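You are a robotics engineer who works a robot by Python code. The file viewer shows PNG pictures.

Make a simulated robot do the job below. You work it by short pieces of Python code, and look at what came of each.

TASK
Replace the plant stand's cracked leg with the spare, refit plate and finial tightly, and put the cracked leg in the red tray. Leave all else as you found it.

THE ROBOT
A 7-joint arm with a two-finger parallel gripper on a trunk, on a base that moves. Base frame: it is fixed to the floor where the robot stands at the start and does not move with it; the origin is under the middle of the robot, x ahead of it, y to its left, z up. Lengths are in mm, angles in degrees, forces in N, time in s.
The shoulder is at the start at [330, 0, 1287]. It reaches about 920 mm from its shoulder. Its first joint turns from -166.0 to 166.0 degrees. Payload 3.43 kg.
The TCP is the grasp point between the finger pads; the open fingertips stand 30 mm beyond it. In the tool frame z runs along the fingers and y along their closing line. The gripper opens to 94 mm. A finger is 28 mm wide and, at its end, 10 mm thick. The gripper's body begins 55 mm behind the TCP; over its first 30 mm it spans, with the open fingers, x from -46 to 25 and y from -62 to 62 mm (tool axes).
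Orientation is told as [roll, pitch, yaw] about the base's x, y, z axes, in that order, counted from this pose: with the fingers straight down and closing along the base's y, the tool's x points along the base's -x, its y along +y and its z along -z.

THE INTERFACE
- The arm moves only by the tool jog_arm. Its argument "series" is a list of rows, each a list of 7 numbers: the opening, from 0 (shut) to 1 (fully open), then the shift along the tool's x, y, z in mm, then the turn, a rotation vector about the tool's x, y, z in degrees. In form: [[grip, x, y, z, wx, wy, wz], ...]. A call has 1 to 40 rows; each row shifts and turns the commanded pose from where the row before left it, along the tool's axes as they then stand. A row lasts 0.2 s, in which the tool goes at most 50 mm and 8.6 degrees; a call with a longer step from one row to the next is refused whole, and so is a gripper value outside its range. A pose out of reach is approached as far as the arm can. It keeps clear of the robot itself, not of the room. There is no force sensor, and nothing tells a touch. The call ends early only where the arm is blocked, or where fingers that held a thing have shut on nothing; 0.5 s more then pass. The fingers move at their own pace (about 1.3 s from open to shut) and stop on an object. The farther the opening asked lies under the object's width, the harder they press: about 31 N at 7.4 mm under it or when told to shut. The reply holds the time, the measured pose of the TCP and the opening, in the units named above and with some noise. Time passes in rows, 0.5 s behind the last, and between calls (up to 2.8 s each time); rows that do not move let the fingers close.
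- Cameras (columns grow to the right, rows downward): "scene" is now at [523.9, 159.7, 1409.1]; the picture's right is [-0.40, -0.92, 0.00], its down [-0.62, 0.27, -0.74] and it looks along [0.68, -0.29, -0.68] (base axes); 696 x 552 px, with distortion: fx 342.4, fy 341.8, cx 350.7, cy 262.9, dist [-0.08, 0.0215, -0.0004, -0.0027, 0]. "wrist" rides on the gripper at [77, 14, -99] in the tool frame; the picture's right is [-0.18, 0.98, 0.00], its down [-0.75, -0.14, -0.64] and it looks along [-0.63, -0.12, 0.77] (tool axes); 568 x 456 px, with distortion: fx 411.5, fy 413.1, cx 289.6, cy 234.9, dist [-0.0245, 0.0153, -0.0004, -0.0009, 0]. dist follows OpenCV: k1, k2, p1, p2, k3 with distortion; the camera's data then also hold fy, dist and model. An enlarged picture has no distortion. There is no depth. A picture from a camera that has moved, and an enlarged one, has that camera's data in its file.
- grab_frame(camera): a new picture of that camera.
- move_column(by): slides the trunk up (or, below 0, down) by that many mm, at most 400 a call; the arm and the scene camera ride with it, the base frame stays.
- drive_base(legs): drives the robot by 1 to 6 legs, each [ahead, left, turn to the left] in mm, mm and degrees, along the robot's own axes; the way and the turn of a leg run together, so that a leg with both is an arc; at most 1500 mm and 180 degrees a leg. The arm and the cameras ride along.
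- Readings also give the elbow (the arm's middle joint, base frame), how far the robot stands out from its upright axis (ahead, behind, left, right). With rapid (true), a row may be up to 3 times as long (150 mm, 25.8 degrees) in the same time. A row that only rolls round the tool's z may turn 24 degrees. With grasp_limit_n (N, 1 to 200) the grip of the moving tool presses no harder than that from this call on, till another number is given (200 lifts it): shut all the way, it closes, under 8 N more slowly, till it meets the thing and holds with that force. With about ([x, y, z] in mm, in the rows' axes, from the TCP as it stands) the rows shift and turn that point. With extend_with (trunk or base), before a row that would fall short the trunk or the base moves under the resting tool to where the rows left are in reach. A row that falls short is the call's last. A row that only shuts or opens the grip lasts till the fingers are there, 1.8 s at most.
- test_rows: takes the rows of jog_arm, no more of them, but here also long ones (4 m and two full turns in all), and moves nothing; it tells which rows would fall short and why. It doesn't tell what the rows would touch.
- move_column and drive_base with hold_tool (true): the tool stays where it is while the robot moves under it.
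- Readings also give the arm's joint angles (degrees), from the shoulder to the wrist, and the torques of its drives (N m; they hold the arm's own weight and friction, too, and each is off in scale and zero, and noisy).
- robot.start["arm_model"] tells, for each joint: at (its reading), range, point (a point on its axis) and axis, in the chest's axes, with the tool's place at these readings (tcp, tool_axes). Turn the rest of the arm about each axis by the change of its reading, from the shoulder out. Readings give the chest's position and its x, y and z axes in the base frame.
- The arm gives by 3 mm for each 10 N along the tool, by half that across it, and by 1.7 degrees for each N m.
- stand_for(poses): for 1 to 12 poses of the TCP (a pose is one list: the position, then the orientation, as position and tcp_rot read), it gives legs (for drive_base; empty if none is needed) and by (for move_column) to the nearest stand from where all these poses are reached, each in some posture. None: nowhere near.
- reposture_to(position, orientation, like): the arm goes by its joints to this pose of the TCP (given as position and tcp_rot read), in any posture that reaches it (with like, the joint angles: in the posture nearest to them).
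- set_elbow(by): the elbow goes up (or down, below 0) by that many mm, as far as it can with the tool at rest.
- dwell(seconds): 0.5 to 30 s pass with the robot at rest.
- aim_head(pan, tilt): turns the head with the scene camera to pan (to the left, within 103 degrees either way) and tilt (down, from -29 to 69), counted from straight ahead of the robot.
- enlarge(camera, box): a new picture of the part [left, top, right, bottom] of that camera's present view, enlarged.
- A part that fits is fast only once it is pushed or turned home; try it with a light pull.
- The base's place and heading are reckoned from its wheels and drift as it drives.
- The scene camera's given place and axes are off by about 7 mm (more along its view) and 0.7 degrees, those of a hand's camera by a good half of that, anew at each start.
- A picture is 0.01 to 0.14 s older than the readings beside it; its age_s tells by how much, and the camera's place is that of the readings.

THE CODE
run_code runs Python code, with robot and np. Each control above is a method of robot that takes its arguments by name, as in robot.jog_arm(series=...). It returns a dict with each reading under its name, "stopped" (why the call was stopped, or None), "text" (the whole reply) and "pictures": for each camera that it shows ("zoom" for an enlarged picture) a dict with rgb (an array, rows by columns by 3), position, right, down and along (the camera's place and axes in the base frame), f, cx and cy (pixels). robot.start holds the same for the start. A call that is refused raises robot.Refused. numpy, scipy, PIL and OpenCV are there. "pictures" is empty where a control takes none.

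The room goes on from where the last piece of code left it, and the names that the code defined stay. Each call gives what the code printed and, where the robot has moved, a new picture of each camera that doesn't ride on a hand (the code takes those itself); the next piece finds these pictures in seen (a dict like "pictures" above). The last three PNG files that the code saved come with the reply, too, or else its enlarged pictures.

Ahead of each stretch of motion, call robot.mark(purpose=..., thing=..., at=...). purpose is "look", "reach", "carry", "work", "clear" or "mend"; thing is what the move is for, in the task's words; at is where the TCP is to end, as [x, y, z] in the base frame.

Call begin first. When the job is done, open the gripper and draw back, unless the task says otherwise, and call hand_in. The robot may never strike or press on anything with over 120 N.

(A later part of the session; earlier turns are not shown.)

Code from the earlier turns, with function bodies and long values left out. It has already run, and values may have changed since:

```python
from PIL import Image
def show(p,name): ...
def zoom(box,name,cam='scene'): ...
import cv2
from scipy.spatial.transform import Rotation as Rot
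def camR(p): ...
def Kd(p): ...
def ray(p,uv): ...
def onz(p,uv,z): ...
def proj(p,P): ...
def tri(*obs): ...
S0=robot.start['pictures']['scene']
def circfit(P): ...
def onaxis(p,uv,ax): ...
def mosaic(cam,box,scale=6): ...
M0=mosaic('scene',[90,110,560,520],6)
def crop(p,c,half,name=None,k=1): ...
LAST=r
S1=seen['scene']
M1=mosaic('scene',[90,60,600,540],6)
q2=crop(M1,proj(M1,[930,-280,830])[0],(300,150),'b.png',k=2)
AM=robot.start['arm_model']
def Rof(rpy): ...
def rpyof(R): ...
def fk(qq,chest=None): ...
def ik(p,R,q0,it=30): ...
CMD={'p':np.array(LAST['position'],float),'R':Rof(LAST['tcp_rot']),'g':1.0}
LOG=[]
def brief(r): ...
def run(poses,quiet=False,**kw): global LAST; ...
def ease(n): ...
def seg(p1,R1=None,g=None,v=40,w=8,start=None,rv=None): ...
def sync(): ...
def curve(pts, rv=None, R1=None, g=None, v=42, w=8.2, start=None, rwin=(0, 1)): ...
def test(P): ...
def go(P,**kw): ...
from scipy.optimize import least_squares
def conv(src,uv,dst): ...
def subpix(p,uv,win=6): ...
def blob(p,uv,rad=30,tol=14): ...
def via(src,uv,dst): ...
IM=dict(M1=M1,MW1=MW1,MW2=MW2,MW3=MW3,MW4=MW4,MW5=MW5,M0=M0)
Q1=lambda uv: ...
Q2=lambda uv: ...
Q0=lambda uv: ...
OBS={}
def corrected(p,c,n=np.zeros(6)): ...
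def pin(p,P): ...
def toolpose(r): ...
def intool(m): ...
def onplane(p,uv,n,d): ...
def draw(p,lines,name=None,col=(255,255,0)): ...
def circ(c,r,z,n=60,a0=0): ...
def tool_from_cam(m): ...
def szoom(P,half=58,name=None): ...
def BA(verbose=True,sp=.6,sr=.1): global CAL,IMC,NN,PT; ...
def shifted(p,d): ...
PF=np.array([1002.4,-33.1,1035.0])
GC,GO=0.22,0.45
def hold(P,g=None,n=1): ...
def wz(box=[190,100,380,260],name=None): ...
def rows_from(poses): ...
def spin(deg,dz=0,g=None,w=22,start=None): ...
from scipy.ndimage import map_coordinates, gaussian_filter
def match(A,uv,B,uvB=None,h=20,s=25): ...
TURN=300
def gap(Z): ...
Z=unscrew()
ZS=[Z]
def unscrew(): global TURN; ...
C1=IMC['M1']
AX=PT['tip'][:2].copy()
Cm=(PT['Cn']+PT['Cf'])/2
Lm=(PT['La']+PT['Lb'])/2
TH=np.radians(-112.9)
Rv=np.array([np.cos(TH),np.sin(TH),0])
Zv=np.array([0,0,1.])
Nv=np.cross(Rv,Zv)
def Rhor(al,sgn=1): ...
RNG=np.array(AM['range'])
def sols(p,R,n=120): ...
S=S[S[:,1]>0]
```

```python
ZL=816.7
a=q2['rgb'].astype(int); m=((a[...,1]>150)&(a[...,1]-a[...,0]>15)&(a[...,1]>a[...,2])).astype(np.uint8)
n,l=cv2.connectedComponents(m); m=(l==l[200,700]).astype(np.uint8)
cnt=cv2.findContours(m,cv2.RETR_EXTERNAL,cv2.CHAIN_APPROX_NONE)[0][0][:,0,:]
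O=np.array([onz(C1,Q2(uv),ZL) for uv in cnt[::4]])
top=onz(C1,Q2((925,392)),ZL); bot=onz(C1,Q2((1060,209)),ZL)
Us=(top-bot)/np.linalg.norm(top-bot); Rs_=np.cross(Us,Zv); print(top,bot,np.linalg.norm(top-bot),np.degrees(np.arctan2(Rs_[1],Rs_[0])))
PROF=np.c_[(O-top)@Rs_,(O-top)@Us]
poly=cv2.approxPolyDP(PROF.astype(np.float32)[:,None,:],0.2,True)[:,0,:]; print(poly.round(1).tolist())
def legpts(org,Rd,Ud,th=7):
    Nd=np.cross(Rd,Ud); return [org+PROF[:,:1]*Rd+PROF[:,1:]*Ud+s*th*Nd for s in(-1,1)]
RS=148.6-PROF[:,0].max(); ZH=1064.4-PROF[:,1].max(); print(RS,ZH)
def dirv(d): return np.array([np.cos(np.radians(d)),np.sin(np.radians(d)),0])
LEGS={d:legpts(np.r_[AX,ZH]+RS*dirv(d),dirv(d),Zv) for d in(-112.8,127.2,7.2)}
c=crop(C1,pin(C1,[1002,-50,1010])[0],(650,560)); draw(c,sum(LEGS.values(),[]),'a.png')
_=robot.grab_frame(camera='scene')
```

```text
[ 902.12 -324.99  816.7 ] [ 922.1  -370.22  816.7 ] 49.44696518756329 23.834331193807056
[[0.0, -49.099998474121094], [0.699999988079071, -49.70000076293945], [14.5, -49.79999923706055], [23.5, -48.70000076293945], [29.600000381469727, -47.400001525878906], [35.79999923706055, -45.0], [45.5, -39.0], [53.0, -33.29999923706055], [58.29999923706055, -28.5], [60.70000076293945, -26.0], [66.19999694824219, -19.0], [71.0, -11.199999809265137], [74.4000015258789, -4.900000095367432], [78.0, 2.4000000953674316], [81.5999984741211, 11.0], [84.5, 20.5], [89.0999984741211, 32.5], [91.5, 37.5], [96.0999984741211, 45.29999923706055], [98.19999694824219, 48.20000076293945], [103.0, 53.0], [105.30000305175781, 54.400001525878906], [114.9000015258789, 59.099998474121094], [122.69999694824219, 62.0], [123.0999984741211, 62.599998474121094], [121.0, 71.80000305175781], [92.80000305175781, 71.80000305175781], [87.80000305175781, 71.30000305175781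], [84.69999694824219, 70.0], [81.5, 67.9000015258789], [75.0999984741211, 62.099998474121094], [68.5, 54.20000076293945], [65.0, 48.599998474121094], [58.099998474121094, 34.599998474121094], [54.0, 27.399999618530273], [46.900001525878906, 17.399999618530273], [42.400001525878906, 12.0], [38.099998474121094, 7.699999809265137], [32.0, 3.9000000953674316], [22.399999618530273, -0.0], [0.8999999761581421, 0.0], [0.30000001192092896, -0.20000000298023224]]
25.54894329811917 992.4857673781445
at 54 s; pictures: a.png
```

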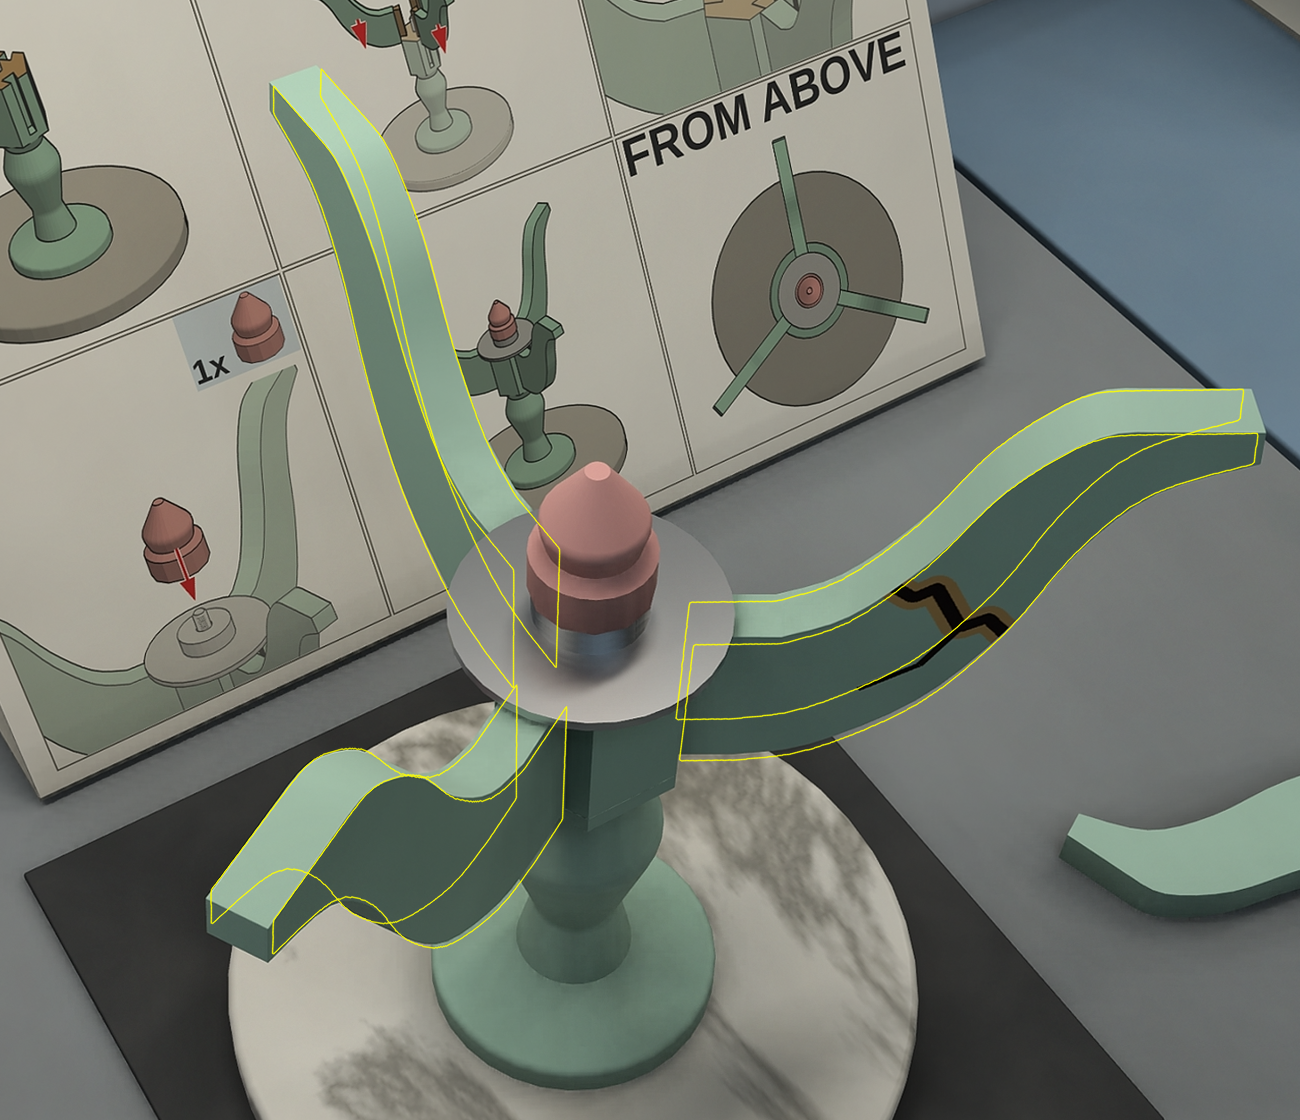

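View /workdir/runs/start0/a.png

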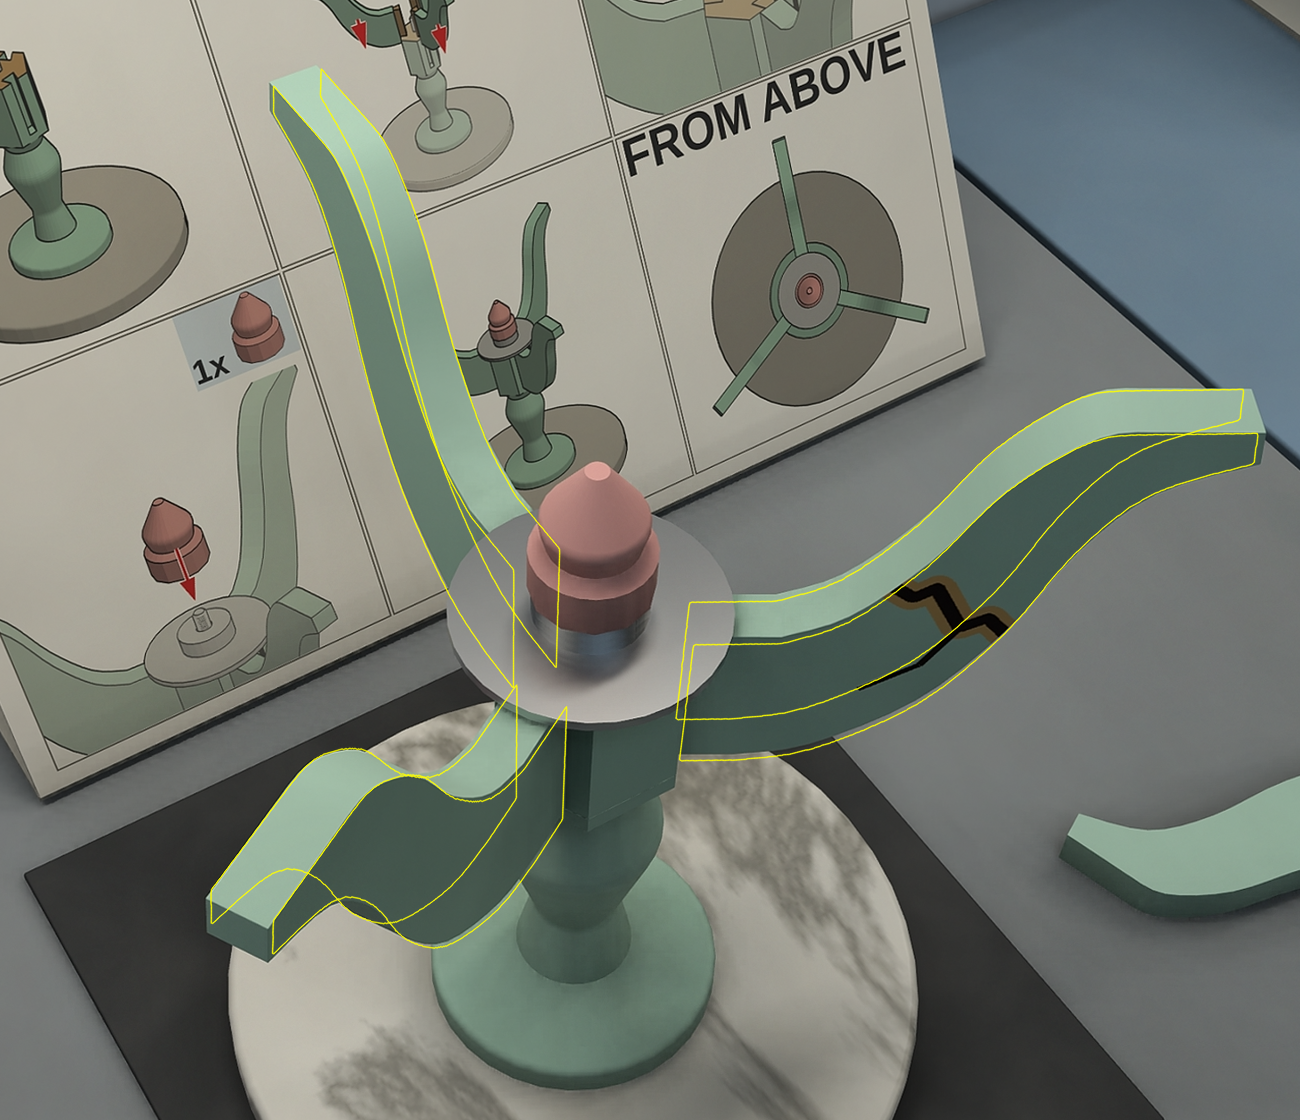

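```python
ZH=995.0; ZT=802.5
def rounded(W,rad):
    W=[np.array(x,float) for x in W]; out=[W[0]]
    for i in range(1,len(W)-1):
        a,b,c=W[i-1],W[i],W[i+1]; la,lc=np.linalg.norm(a-b),np.linalg.norm(c-b); r_=rad[i-1] if hasattr(rad,'__len__') else rad
        ra=min(r_,la*(0.5 if i>1 else 0.9)); rc=min(r_,lc*(0.5 if i<len(W)-2 else 0.9))
        A=b+(a-b)/la*ra; C=b+(c-b)/lc*rc
        out+=list(np.linspace(out[-1],A,40)[1:]); out+=[(1-u)**2*A+2*u*(1-u)*b+u*u*C for u in np.linspace(0,1,40)[1:]]
    out+=list(np.linspace(out[-1],W[-1],40)[1:]); return np.array(out)
def path(pts,rad=40,rv=None,R1=None,Rfun=None,g=None,gat=0,v=44,w=8.2,start=None,rwin=(0,1),slow0=0,slow1=0,vs=12):
    p0,Ra,g0=start if start else (CMD['p'],CMD['R'],CMD['g']); g=g0 if g is None else g
    X=rounded([p0]+list(pts),rad); L=np.r_[0,np.cumsum(np.linalg.norm(np.diff(X,axis=0),axis=1))]
    if rv is None: rv=np.zeros(3) if R1 is None else Rot.from_matrix(R1@Ra.T).as_rotvec(degrees=True)
    rv=np.array(rv,float)
    if Rfun is None: Rfun=lambda a:Rot.from_rotvec(rv*a,degrees=True).as_matrix()@Ra
    a=np.clip((L/L[-1]-rwin[0])/(rwin[1]-rwin[0]),0,1); RR=Rot.from_matrix([Rfun(x) for x in a]); dA=np.degrees((RR[1:]*RR[:-1].inv()).magnitude())
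    Lm=(L[1:]+L[:-1])/2; vv=np.full(len(Lm),float(v))
    if slow0: vv=np.minimum(vv,vs+np.maximum(0,Lm-slow0)*0.6)
    if slow1: vv=np.minimum(vv,vs+np.maximum(0,L[-1]-Lm-slow1)*0.6)
    T=np.r_[0,np.cumsum(np.maximum(np.diff(L)/vv,dA/w))]; n=1
    while np.diff(np.r_[0,ease(n)]).max()*T[-1]>1: n+=1
    return [(np.array([np.interp(s*T[-1],T,X[:,k]) for k in range(3)]),Rfun(np.interp(s*T[-1],T,a)),g if np.interp(s*T[-1],T,L)>=gat*L[-1] else g0) for s in ease(n)]
OBST={str(k):np.vstack(v)+[0,0,1] for k,v in LEGS.items()}
OBST['hub']=np.vstack([circ(AX,29,z,18) for z in np.arange(825,996,10)]+[circ(AX,110,825),circ(AX,4,1022,6)])
tc=np.array([[1103,371],[1113,203],[897,185],[887,355],[1103,371.]])
OBST['tray']=np.vstack([np.c_[np.linspace(tc[i],tc[i+1],30),np.full(30,832)] for i in range(4)])
sh=[tri((M0 if 0 else IMC['M0'],via(S0,a,M0)),(C1,via(S1,b,M1)))[0] for a,b in [((229,159),(212,120)),((382,123),(406,65))]]+[onz(C1,via(S1,uv,M1),ZT) for uv in [(276,266),(431,198)]]
print(np.array(sh))
OBST['sheet']=np.vstack([np.linspace(sh[0]*u+sh[2]*(1-u),sh[1]*u+sh[3]*(1-u),30) for u in np.linspace(0,1,20)])
def boxd(Q,lo,hi): return np.linalg.norm(np.maximum(0,np.maximum(np.array(lo)-Q,Q-np.array(hi))),axis=1).min()
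def segd(X,a,b):
    t=np.clip((X-a)@(b-a)/((b-a)@(b-a)),0,1); return np.linalg.norm(X-a-t[:,None]*(b-a),axis=1).min()
def clear(P,skip=(),held=None,q0=None):
    best={}; qq=np.array(LAST['joint angles']) if q0 is None else q0
    for i,(p,R,g) in enumerate(P):
        qq=ik(p,R,qq); J=fk(qq)[2]; o=max(g*47,16)
        for k,X in OBST.items():
            if k in skip: continue
            Q=(X-p)@R
            d=dict(finger=boxd(Q,[-14,-o-17,-55],[14,o+17,30]),body=boxd(Q,[-48,-64,-125],[32,64,-55]),cam=boxd(Q,[30,-15,-135],[110,45,-80]),
                   wrist=segd(X,p-R[:,2]*150,p-R[:,2]*215)-58,fore=min(segd(X,J[3],J[4])-65,segd(X,J[4],J[5])-55))
            if held is not None:
                from scipy.spatial import cKDTree
                d['held']=cKDTree(held).query(Q)[0].min()
            for part,x in d.items():
                if x<best.get((k,part),(45,))[0]: best[(k,part)]=(round(float(x)),i)
    print('clear<45:',best,'q end',qq.round(),'elbow',J[3].round()); return qq
FP=np.array([818,280.])
P=path([np.r_[CMD['p'][:2],1118],[880,140,1118],np.r_[FP,1010],np.r_[FP,850]],rad=[40,70,80],R1=Rof([0,0,36]),rwin=(0.1,0.9),slow0=15)
print(len(P),test(P)); clear(P)
```

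```text
[[1318.28  122.83 1058.86]
 [1340.65 -285.75 1072.54]
 [1154.83   97.47  802.5 ]
 [1200.25 -314.64  802.5 ]]
18 every row is in reach
clear<45: {('-112.8', 'finger'): (25, 0), ('127.2', 'finger'): (22, 7), ('7.2', 'finger'): (25, 0), ('hub', 'finger'): (0, 0), ('tray', 'finger'): (44, 17)} q end [-101.   64.  100.   92.  -63.  -82.  -32.] elbow [ 493.  287. 1117.]
at 54 s; pictures: scene
```

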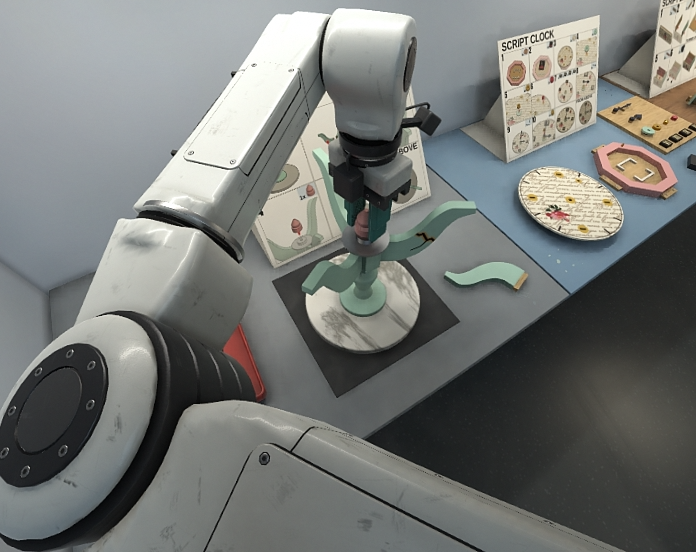

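```python
robot.mark(purpose='carry',thing='finial',at=[818,280,830])
r=go(P[:3])
WF_lift=mosaic('wrist',[100,0,480,300],3); SF_lift=szoom([1002,-34,1020],name='a.png')
assert abs(r['position'][2]-CMD['p'][2])<3 and r['joint torques'][1]<24
r=go(P[3:])
MW7=mosaic('wrist',[0,0,568,380],3); show(MW7,'b.png'); SZ7=szoom([1002,-34,1010],name='c.png')
```

```text
t 55.1 pos [1001.9, -34.0, 1072.1] rot [-0.4, 0.0, 111.6] open 30.9 stopped None 
  err [-0.6   0.3   0.65] [ 0.15 -0.37  0.  ] 
  q [-49.2, 77.5, 78.3, 94.5, -77.8, -102.2, -154.5] 
  tau [0.56, 21.39, -8.91, 1.15, -1.11, -0.17, -0.04] elbow [783.2, 207.6, 1212.3] chest [518.8, -43.3, 1287.6]
t 59.1 pos [821.0, 279.9, 848.5] rot [0.0, -0.2, 35.8] open 30.9 stopped None 
  err [ 3.  -0.1 -1.5] [ 0.12 -0.16 -0.2 ] 
  q [-99.8, 66.3, 102.6, 91.7, -65.3, -78.9, -33.0] 
  tau [0.32, 19.01, -8.34, 3.38, -1.13, -0.15, -0.03] elbow [496.8, 293.1, 1133.3] chest [518.6, -43.4, 1287.1]
at 59 s; pictures: scene, a.png, b.png, c.png
```

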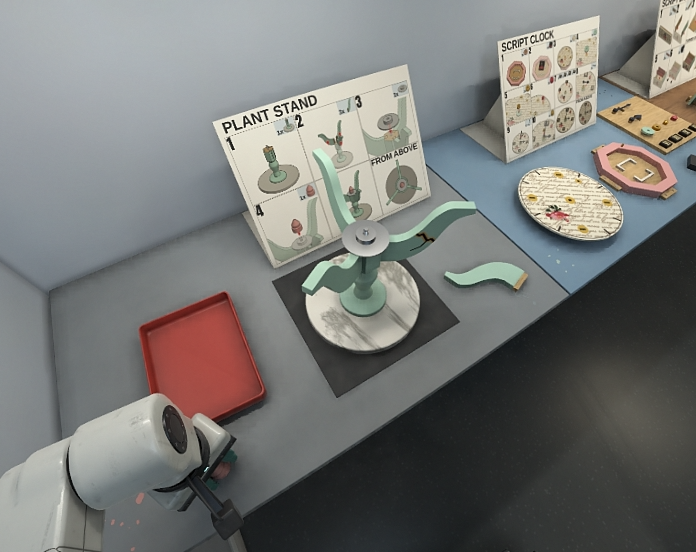

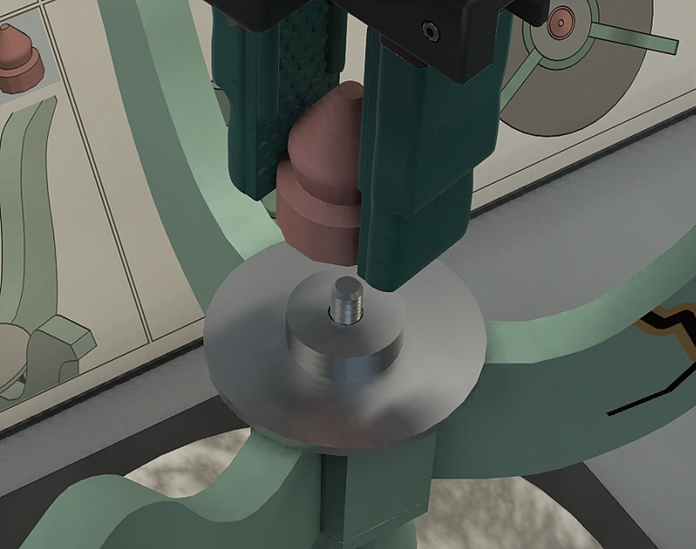

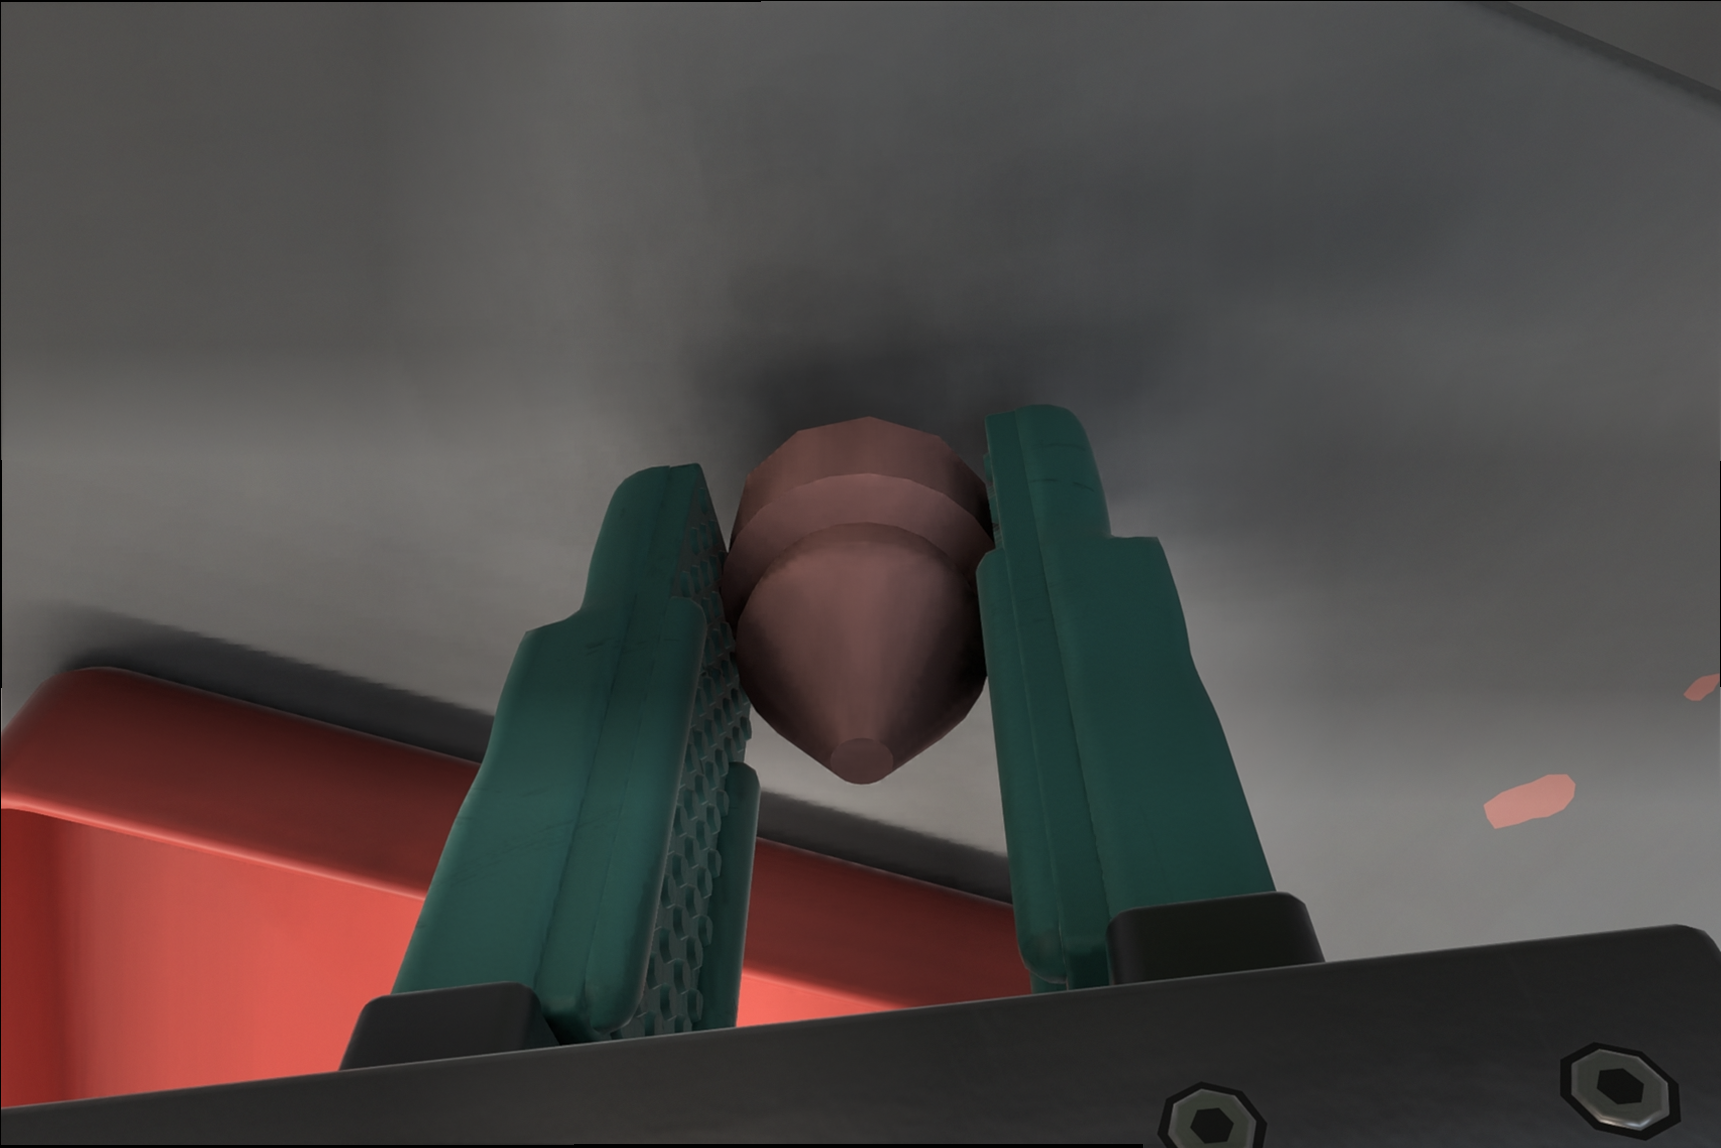

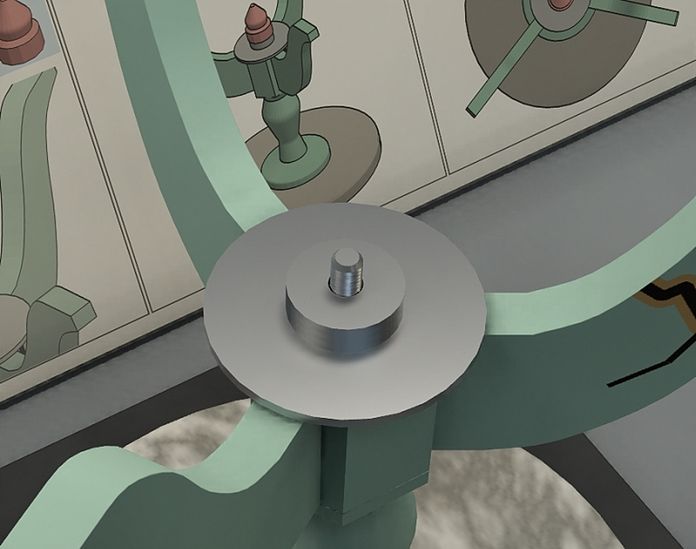

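```python
IM['MW7']=MW7; OBS['spot']['MW7']=blob(MW7,(1530,800),70,25); BA(False); print(PT['spot'],PT['tip'],NN['MW7'])
p,R=tool_from_cam(MW7); print(p,rpyof(R))
r=go(seg(np.r_[FP,830.0],v=10))
z=wz([140,60,430,290],name='a.png'); print(tool_from_cam(z)[0]); SZ8=szoom([820,280,815],name='b.png')
```

```text
cost 13.072252768974318 {'scene': array([-1.88, -3.59,  1.44, -0.12, -0.04,  0.12]), 'wrist': array([ 1.43, -1.25, -0.2 ,  0.04,  0.23, -0.18])} [1.04 1.93 2.71 0.13 0.15 0.13 0.52 1.87 2.32 0.08 0.1  0.12]
[830.46 406.33 801.41] [1002.61  -34.33 1047.75] [ 0.09  0.2   0.27  0.03 -0.02  0.  ]
[820.52 279.78 848.54] [-0.11 -0.3  35.83]
t 59.8 pos [821.4, 280.8, 832.5] rot [0.1, -0.2, 35.8] open 30.9 stopped None 
  err [3.4 0.8 2.5] [ 0.2 -0.1 -0.2] 
  q [-99.2, 65.5, 104.0, 89.8, -64.7, -76.9, -32.5] 
  tau [1.17, 15.68, -6.36, 1.83, -0.42, 0.44, -0.13] elbow [499.7, 290.5, 1127.0] chest [518.3, -43.6, 1287.3]
[820.13 280.46 831.62]
at 60 s; pictures: scene, a.png, b.png
```

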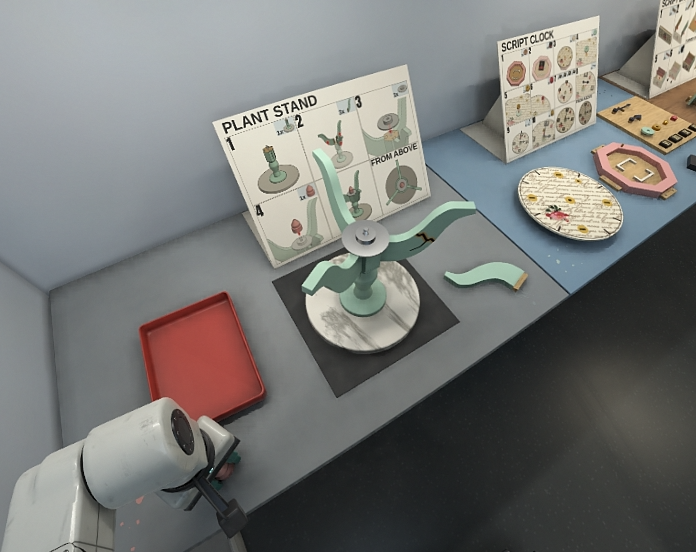

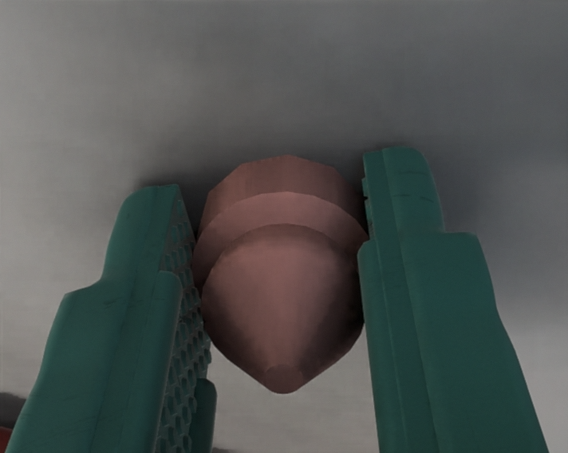

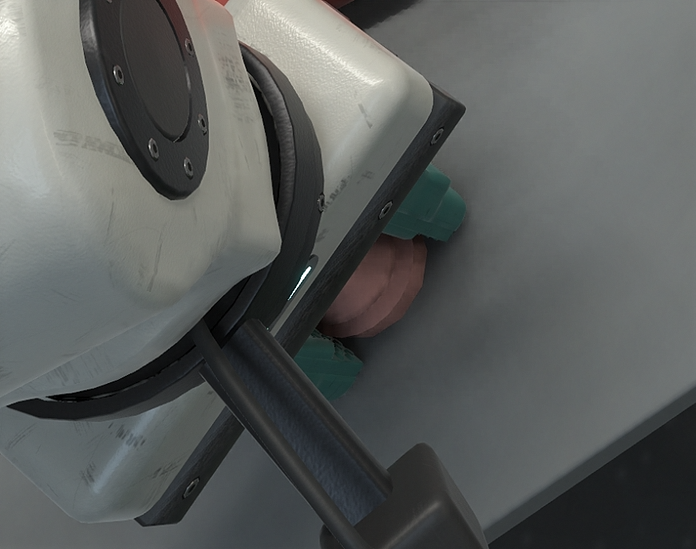

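```python
robot.mark(purpose='clear',thing='finial',at=[818,280,900])
P=hold([(np.r_[FP+[1,0],832.5],CMD['R'],CMD['g'])],0.52)
r=go(P); WF_park=wz([140,60,430,290],name='a.png'); POSE_fpark=LOG[-1]
robot.mark(purpose='reach',thing='plate',at=[1002.5,-34.3,1030])
P=path([np.r_[FP+[1,0],1010],[880,140,1120],np.r_[AX,1120],np.r_[AX,1062]],rad=[80,70,40],R1=Rof([0,0,-55]),rwin=(0.1,0.92),slow0=25)
clear(P); r=go(P)
MW8=mosaic('wrist',[0,0,568,380],3); show(MW8,'b.png'); SZ9=szoom([1002,-34,1020],name='c.png'); print(tool_from_cam(MW8)[0])
```

```text
t 60.7 pos [822.1, 280.5, 831.3] rot [0.1, -0.1, 35.8] open 49.2 stopped None 
  err [ 3.1  0.5 -1.2] [ 0.14 -0.02 -0.2 ] 
  q [-99.0, 65.5, 103.8, 89.6, -64.8, -77.1, -32.5] 
  tau [-0.09, 19.26, -8.22, 3.34, -1.05, -0.16, -0.06] elbow [498.1, 290.2, 1127.2] chest [518.6, -43.4, 1286.9]
clear<45: {('tray', 'finger'): (38, 0), ('127.2', 'finger'): (23, 12), ('-112.8', 'finger'): (37, 18), ('7.2', 'finger'): (36, 18), ('hub', 'finger'): (10, 18)} q end [-50.  86.  89.  94. -86. -91.  11.] elbow [ 786.  215. 1263.]
t 64.9 pos [1003.6, -32.5, 1065.3] rot [0.0, -0.4, -55.1] open 49.2 stopped None 
  err [1.04 1.67 3.3 ] [-0.33 -0.23 -0.1 ] 
  q [-49.8, 80.8, 83.0, 94.0, -81.2, -97.2, 11.9] 
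  tau [-0.41, 20.86, -9.16, 1.53, -1.01, -0.03, -0.07] elbow [784.1, 214.4, 1236.4] chest [518.1, -43.2, 1287.0]
[1004.95  -33.32 1063.78]
at 65 s; pictures: scene, a.png, b.png, c.png
```

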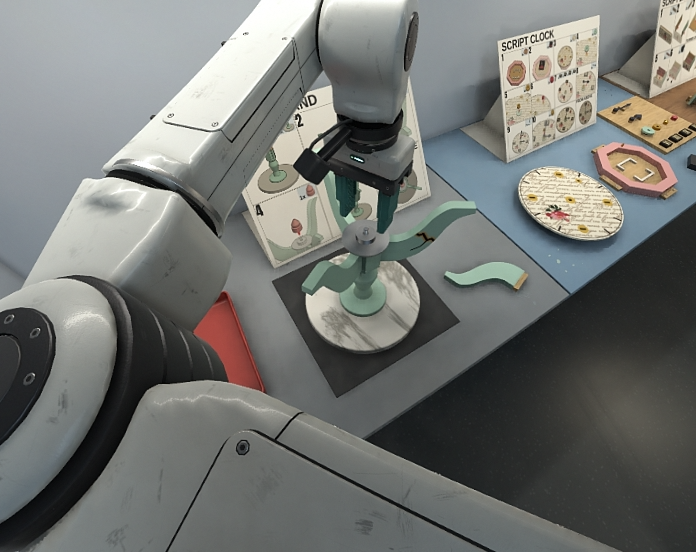

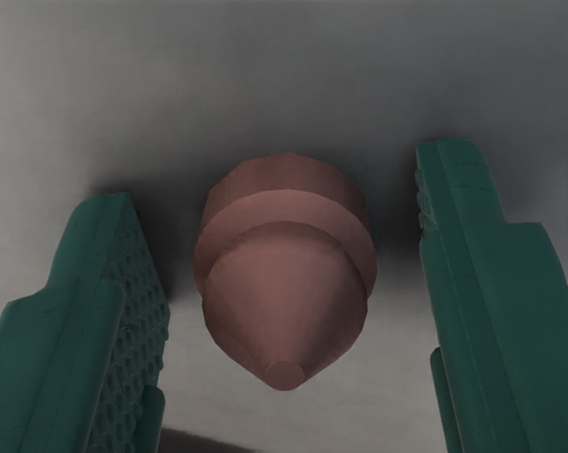

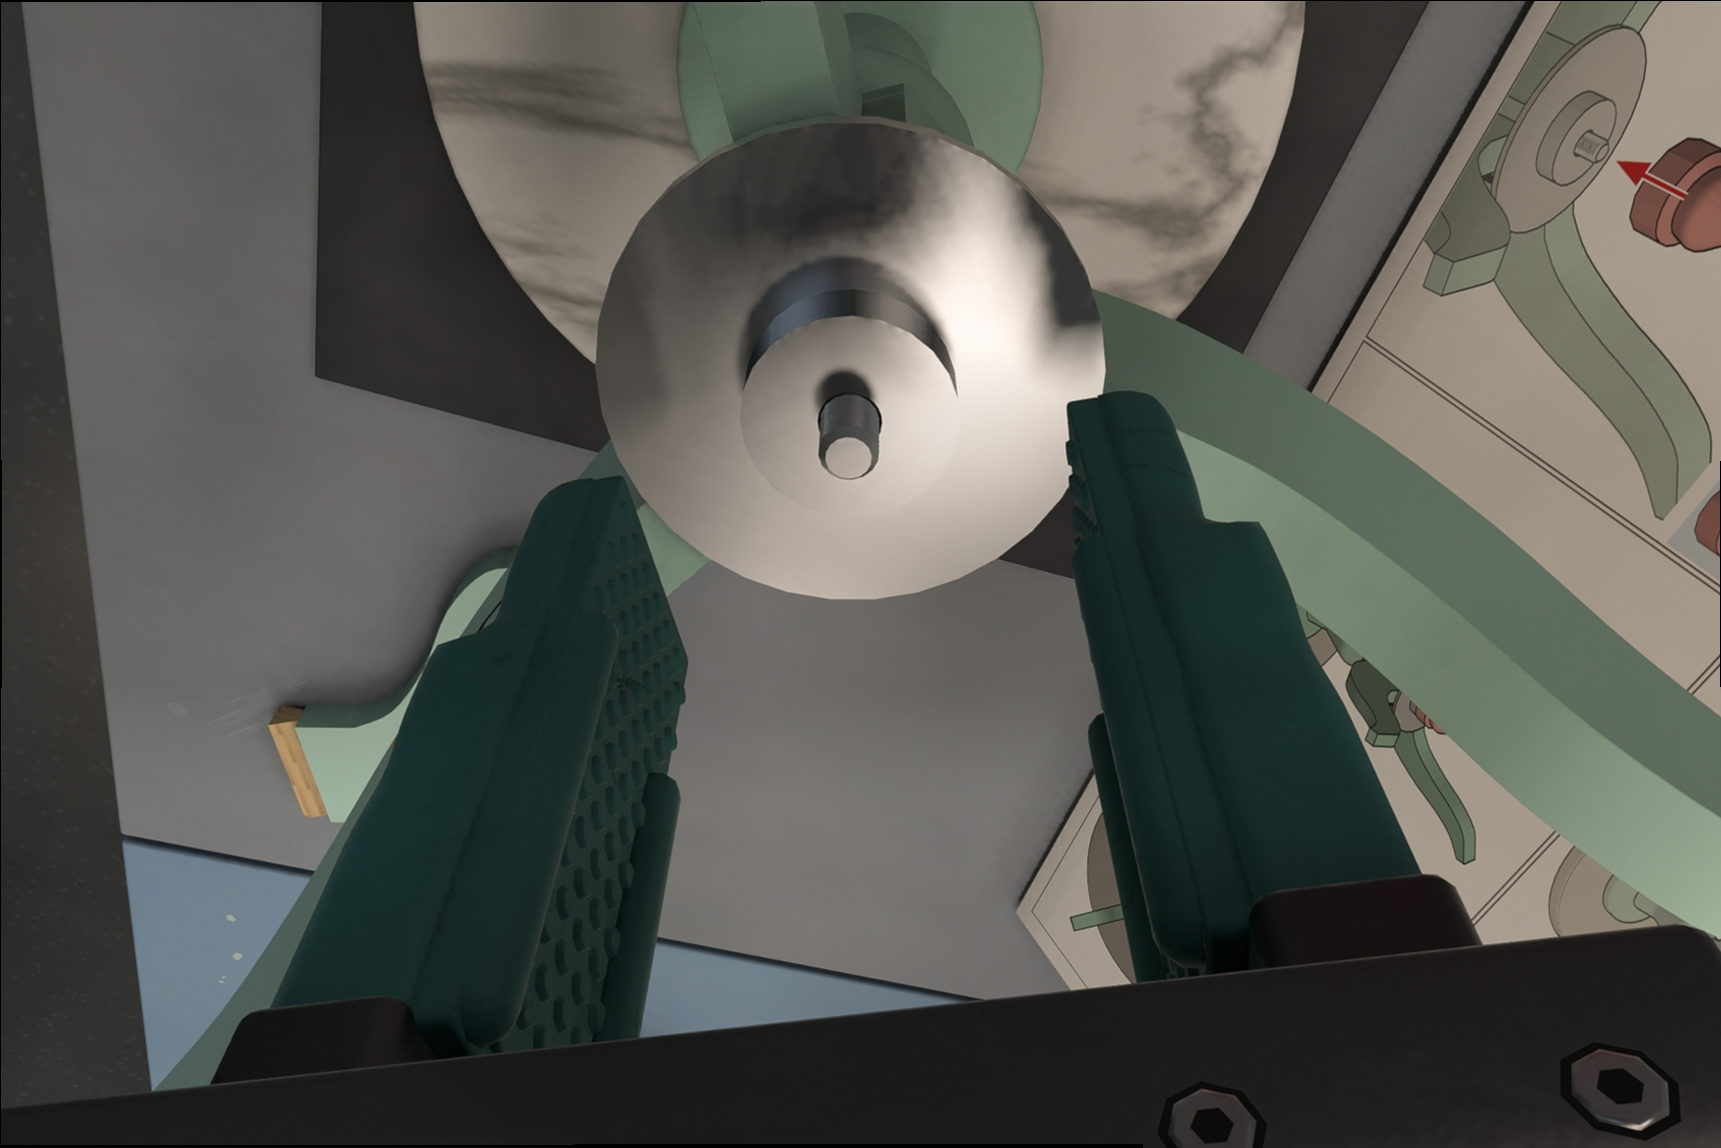

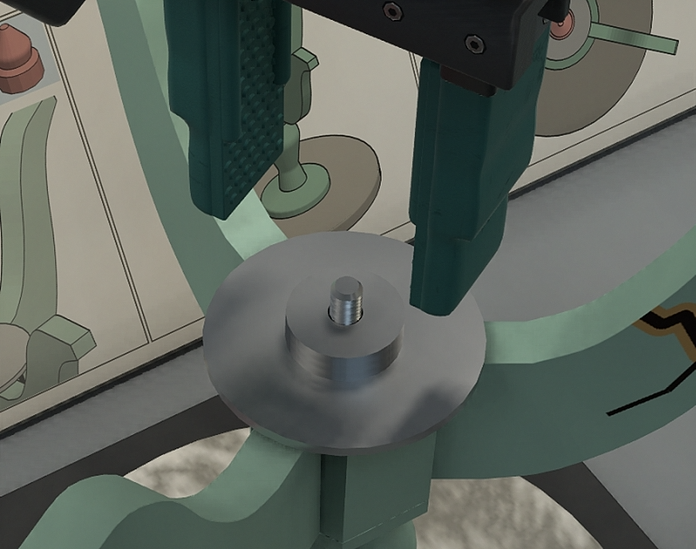

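```python
def edges(p,uv,nrm,s):
    if '_g' not in p or p['_g'].shape[:2]!=p['rgb'].shape[:2]: p['_g']=cv2.GaussianBlur(np.sqrt(p['rgb'].astype(np.float32)),(0,0),0.9)
    t=np.arange(-s,s+0.01,0.5); X=uv[:,None,:]+t[None,:,None]*nrm[:,None,:]
    V=np.stack([map_coordinates(p['_g'][...,c],[X[...,1],X[...,0]],order=1,mode='nearest') for c in range(3)],-1)
    G=np.linalg.norm(V[:,2:]-V[:,:-2],axis=2)*(1-0.4*(t[1:-1]/s)**2); k=np.clip(G.argmax(1),1,G.shape[1]-2); i=np.arange(len(k))
    d=(G[i,k-1]-G[i,k+1])/(2*(G[i,k-1]-2*G[i,k]+G[i,k+1])-1e-9); return t[1:-1][k]+np.clip(d,-1,1)*0.5,G[i,k]
def fingermask(p):
    a=cv2.GaussianBlur(p['rgb'].astype(np.float32),(0,0),1.5); m=((a[...,0]<0.68*a[...,1])&(a[...,2]>0.8*a[...,1])&(a[...,2]<1.1*a[...,1])).astype(np.uint8)
    return cv2.dilate(cv2.morphologyEx(m,cv2.MORPH_OPEN,np.ones((5,5),np.uint8)),np.ones((15,15),np.uint8))>0
def fit(views,x0,sig,searches=(16,8,4,3),name=None,minG=0.12,k=1):
    # views: list of (picture, model) ; model(x)-> list of polylines
    x=np.array(x0,float); x0=x.copy(); masks=[fingermask(p) for p,m in views]
    def mids(p,m,x):
        U=[pin(p,L) for L in m(x)]; return np.vstack([(u[1:]+u[:-1])/2 for u in U]),np.vstack([np.diff(u,axis=0) for u in U])
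    for s in searches:
        D=[]
        for (p,m),mk in zip(views,masks):
            uv,t=mids(p,m,x); n=np.c_[-t[:,1],t[:,0]]/(np.linalg.norm(t,axis=1)[:,None]+1e-9); d,G=edges(p,uv,n,s); e=uv+n*d[:,None]; H,W=mk.shape
            ok=(G>minG)&(e[:,0]>6)&(e[:,1]>6)&(e[:,0]<W-7)&(e[:,1]<H-7); ok[ok]&=~mk[e[ok,1].astype(int),e[ok,0].astype(int)]; D.append((e,n,ok))
        def res(x): return np.concatenate([((mids(p,m,x)[0]-e)*n).sum(1)[ok] for (p,m),(e,n,ok) in zip(views,D)]+[(x-x0)/np.array(sig)])
        so=least_squares(res,x,loss='cauchy',f_scale=max(0.7,s/6)); x=so.x
    print('fit',x,'n',[int(d[2].sum()) for d in D],'med',round(float(np.median(np.abs(so.fun))),2))
    if name:
        ims=[]
        for (p,m),(e,n,ok) in zip(views,D):
            im=draw(p,m(x))
            for u in e[ok]: cv2.circle(im,(int(round(u[0])),int(round(u[1]))),1,(255,0,0),-1)
            lo=np.maximum(e[ok].min(0)-60,0).astype(int); hi=(e[ok].max(0)+60).astype(int); ims.append(im[lo[1]:hi[1],lo[0]:hi[0]])
        H=max(i.shape[0] for i in ims); Image.fromarray(np.hstack([np.pad(i,((0,H-i.shape[0]),(0,0),(0,0))) for i in ims])).save(name); robot.grab_frame(camera='wrist')
    return x
def arc(c,r,z,a0,a1,n=40):
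    a=np.radians(np.linspace(a0,a1,n)); return np.c_[c[0]+r*np.cos(a),c[1]+r*np.sin(a),np.full(n,z)]
def plate_w(hd): return lambda x:[arc(x[:2],x[3],x[2],hd+75,hd+285,70),arc(x[:2],x[3],x[2]-3,hd-50,hd+50,30)]
xp=fit([(IMC['MW5'],plate_w(-20)),(IMC['MW6'],plate_w(-19)),(IMC['MW4'],plate_w(73)),(IMC['MW3'],plate_w(125))],[*AX,998.4,36],[5,5,5,2],searches=(6,3,2))
RP=xp[3]
def plate_t(x): return [arc(x[:2],RP,x[2],10+75,10+285,70),arc(x[:2],RP,x[2]+3,10-50,10+50,30)]
for k in ['MW5','MW6']: fit([(intool(IM[k]),plate_t)],[7 if k=='MW5' else 0,-1,110 if k=='MW5' else 44],[9,9,9])
T8=intool(MW8); x8=fit([(T8,plate_t)],[0,-1,65],[9,9,9],searches=(20,10,5,3),name='a.png')
print('stud top',onaxis(T8,blob(MW8,(848,457),40,25),x8[:2]))
p,R=tool_from_cam(MW8); print(p+R@x8)
```

```text
fit [1002.6   -34.38  998.64   36.1 ] n [98, 50, 83, 84] med 0.28
fit [  5.2   -1.3  108.79] n [98] med 0.29
fit [-0.21 -1.3  43.27] n [55] med 0.32
fit [ 0.33 -2.07 67.25] n [85] med 0.7
stud top [ 0.29 -1.87 48.23]
[1003.39  -34.52  996.52]
at 65 s; pictures: a.png
```

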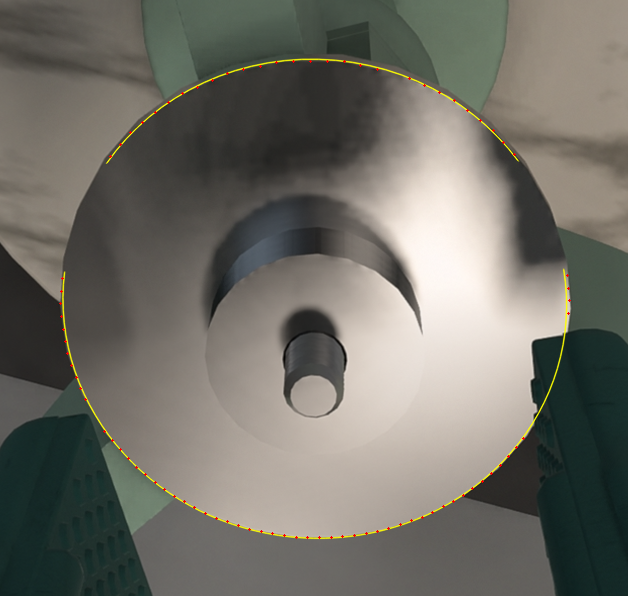

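```python
def plate_top(x): return [arc(x[:2],RP,x[2],0,360,130)]
x8=fit([(T8,plate_top)],[1,-2,66],[9,9,9],searches=(4,3,2))
d=CMD['R']@np.array([x8[0],x8[1],x8[2]-31.5]); print(d)
r=go(path([CMD['p']+[d[0],d[1],d[2]*0.5],CMD['p']+d],g=0.44,v=14))
MW9=mosaic('wrist',[120,30,450,290],3); T9=intool(MW9)
x9=fit([(T9,plate_top)],[0,0,31.5],[9,9,9],searches=(10,5,3,2),name='a.png'); print(tool_from_cam(MW9)[0]); szoom([1002,-34,1020],name='b.png');
```

```text
fit [ 1.28 -1.79 65.91] n [119] med 0.3
[ -2.2    0.02 -34.41]
t 66.1 pos [1001.3, -33.4, 1028.3] rot [0.4, -0.2, -55.1] open 41.1 stopped None 
  err [0.94 0.75 0.71] [ 0.07 -0.44 -0.1 ] 
  q [-50.2, 77.8, 85.4, 94.3, -77.7, -95.1, 11.9] 
  tau [0.11, 20.52, -8.82, 1.39, -1.01, -0.05, -0.05] elbow [780.0, 213.7, 1208.1] chest [518.0, -43.1, 1287.0]
fit [ 0.21  0.29 30.07] n [89] med 0.37
[1001.24  -34.04 1028.89]
at 66 s; pictures: scene, a.png, b.png
```

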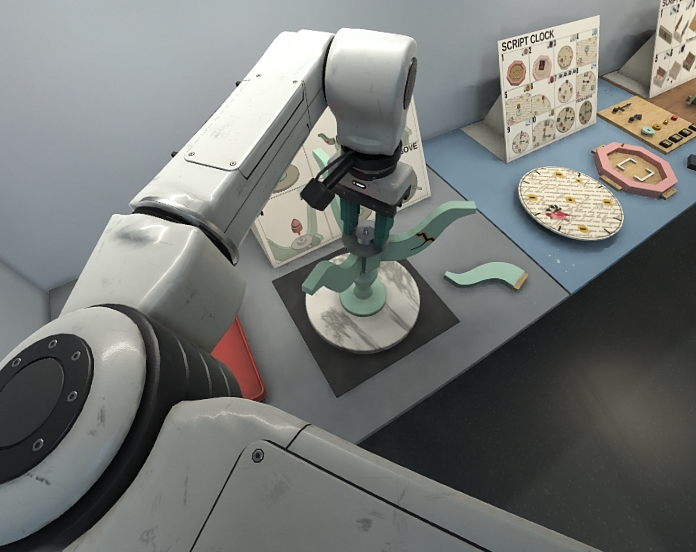

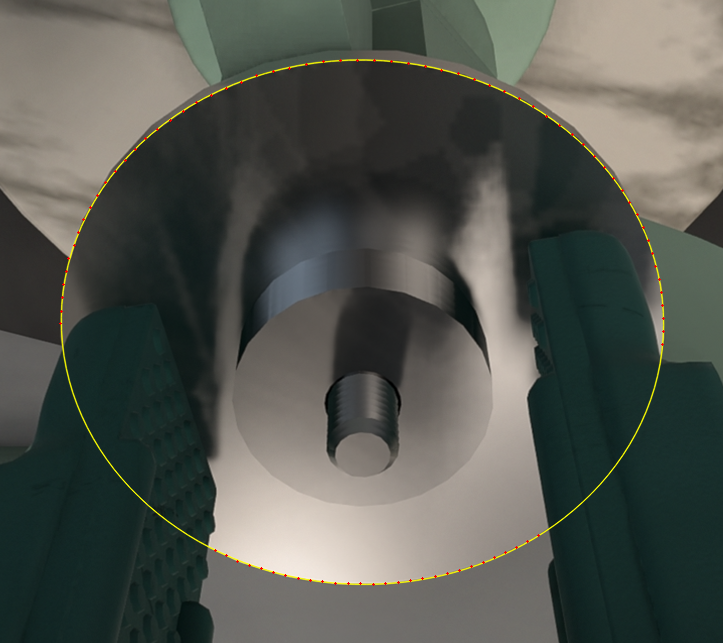

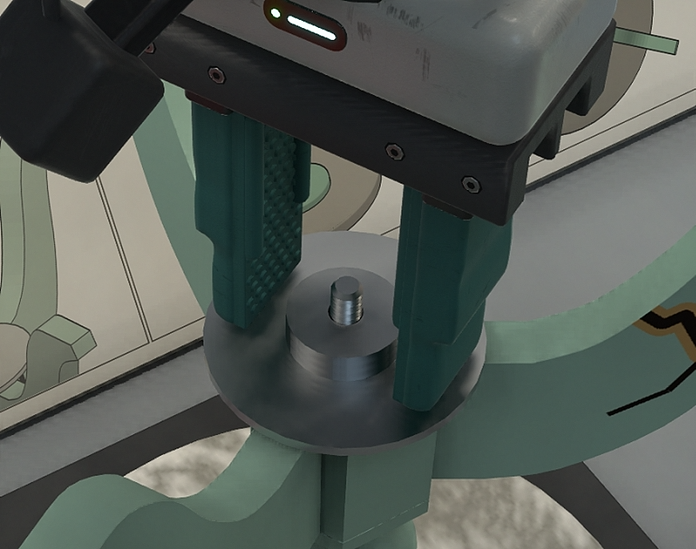

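```python
r=go(hold([],0.2)); POSE_plate=LOG[-1]
WP0=mosaic('wrist',[120,30,450,290],3); fit([(intool(WP0),plate_top)],[0,0,30],[9,9,9],searches=(5,3,2)); SP0=szoom([1002,-34,1020])
PP=np.array([820,178.])
robot.mark(purpose='carry',thing='plate',at=[820,178,835])
r=go(seg(CMD['p']+[0.3,0,32],v=12)); POSE_plate_up=LOG[-1]
WP1=mosaic('wrist',[0,0,568,380],3); show(WP1,'a.png'); fit([(intool(WP1),plate_top)],[0,0,30],[9,9,9],searches=(5,3,2)); SP1=szoom([1002,-34,1020],name='b.png')
P=path([np.r_[CMD['p'][:2],1120],[850,143,1120],np.r_[PP,1060],np.r_[PP,836]],rad=[40,40,60],R1=Rof([0,0,-130]),rwin=(0.05,0.85),slow1=12,vs=9)
print(len(P),test(P)); clear(P,held=circ([0,0],36,33))
```

```text
t 66.8 pos [1001.4, -33.3, 1027.9] rot [0.4, -0.1, -55.1] open 27.4 stopped None 
  err [1.04 0.85 0.31] [ 0.15 -0.39 -0.1 ] 
  q [-50.2, 77.7, 85.4, 94.2, -77.7, -95.1, 12.0] 
  tau [0.35, 20.75, -8.96, 1.26, -1.14, -0.07, 0.0] elbow [780.0, 213.7, 1208.1] chest [518.0, -43.1, 1287.0]
fit [ 0.4   0.03 29.6 ] n [88] med 0.33
t 68.1 pos [1000.9, -33.7, 1060.2] rot [0.4, -0.2, -55.1] open 27.4 stopped None 
  err [0.24 0.45 0.61] [ 0.07 -0.44 -0.1 ] 
  q [-50.0, 80.5, 83.6, 94.7, -80.6, -96.8, 11.3] 
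  tau [0.24, 21.0, -9.32, 0.91, -1.09, -0.09, -0.07] elbow [781.9, 211.3, 1227.6] chest [518.1, -43.1, 1287.3]
fit [ 0.4   0.05 29.61] n [87] med 0.25
18 every row is in reach
clear<45: {('hub', 'finger'): (22, 0), ('hub', 'held'): (36, 0), ('127.2', 'held'): (22, 5), ('127.2', 'finger'): (25, 5), ('tray', 'held'): (42, 13)} q end [-97.  64. 108. 104. -60. -81. 116.] elbow [ 515.  286. 1113.]
at 68 s; pictures: scene, a.png, b.png
```

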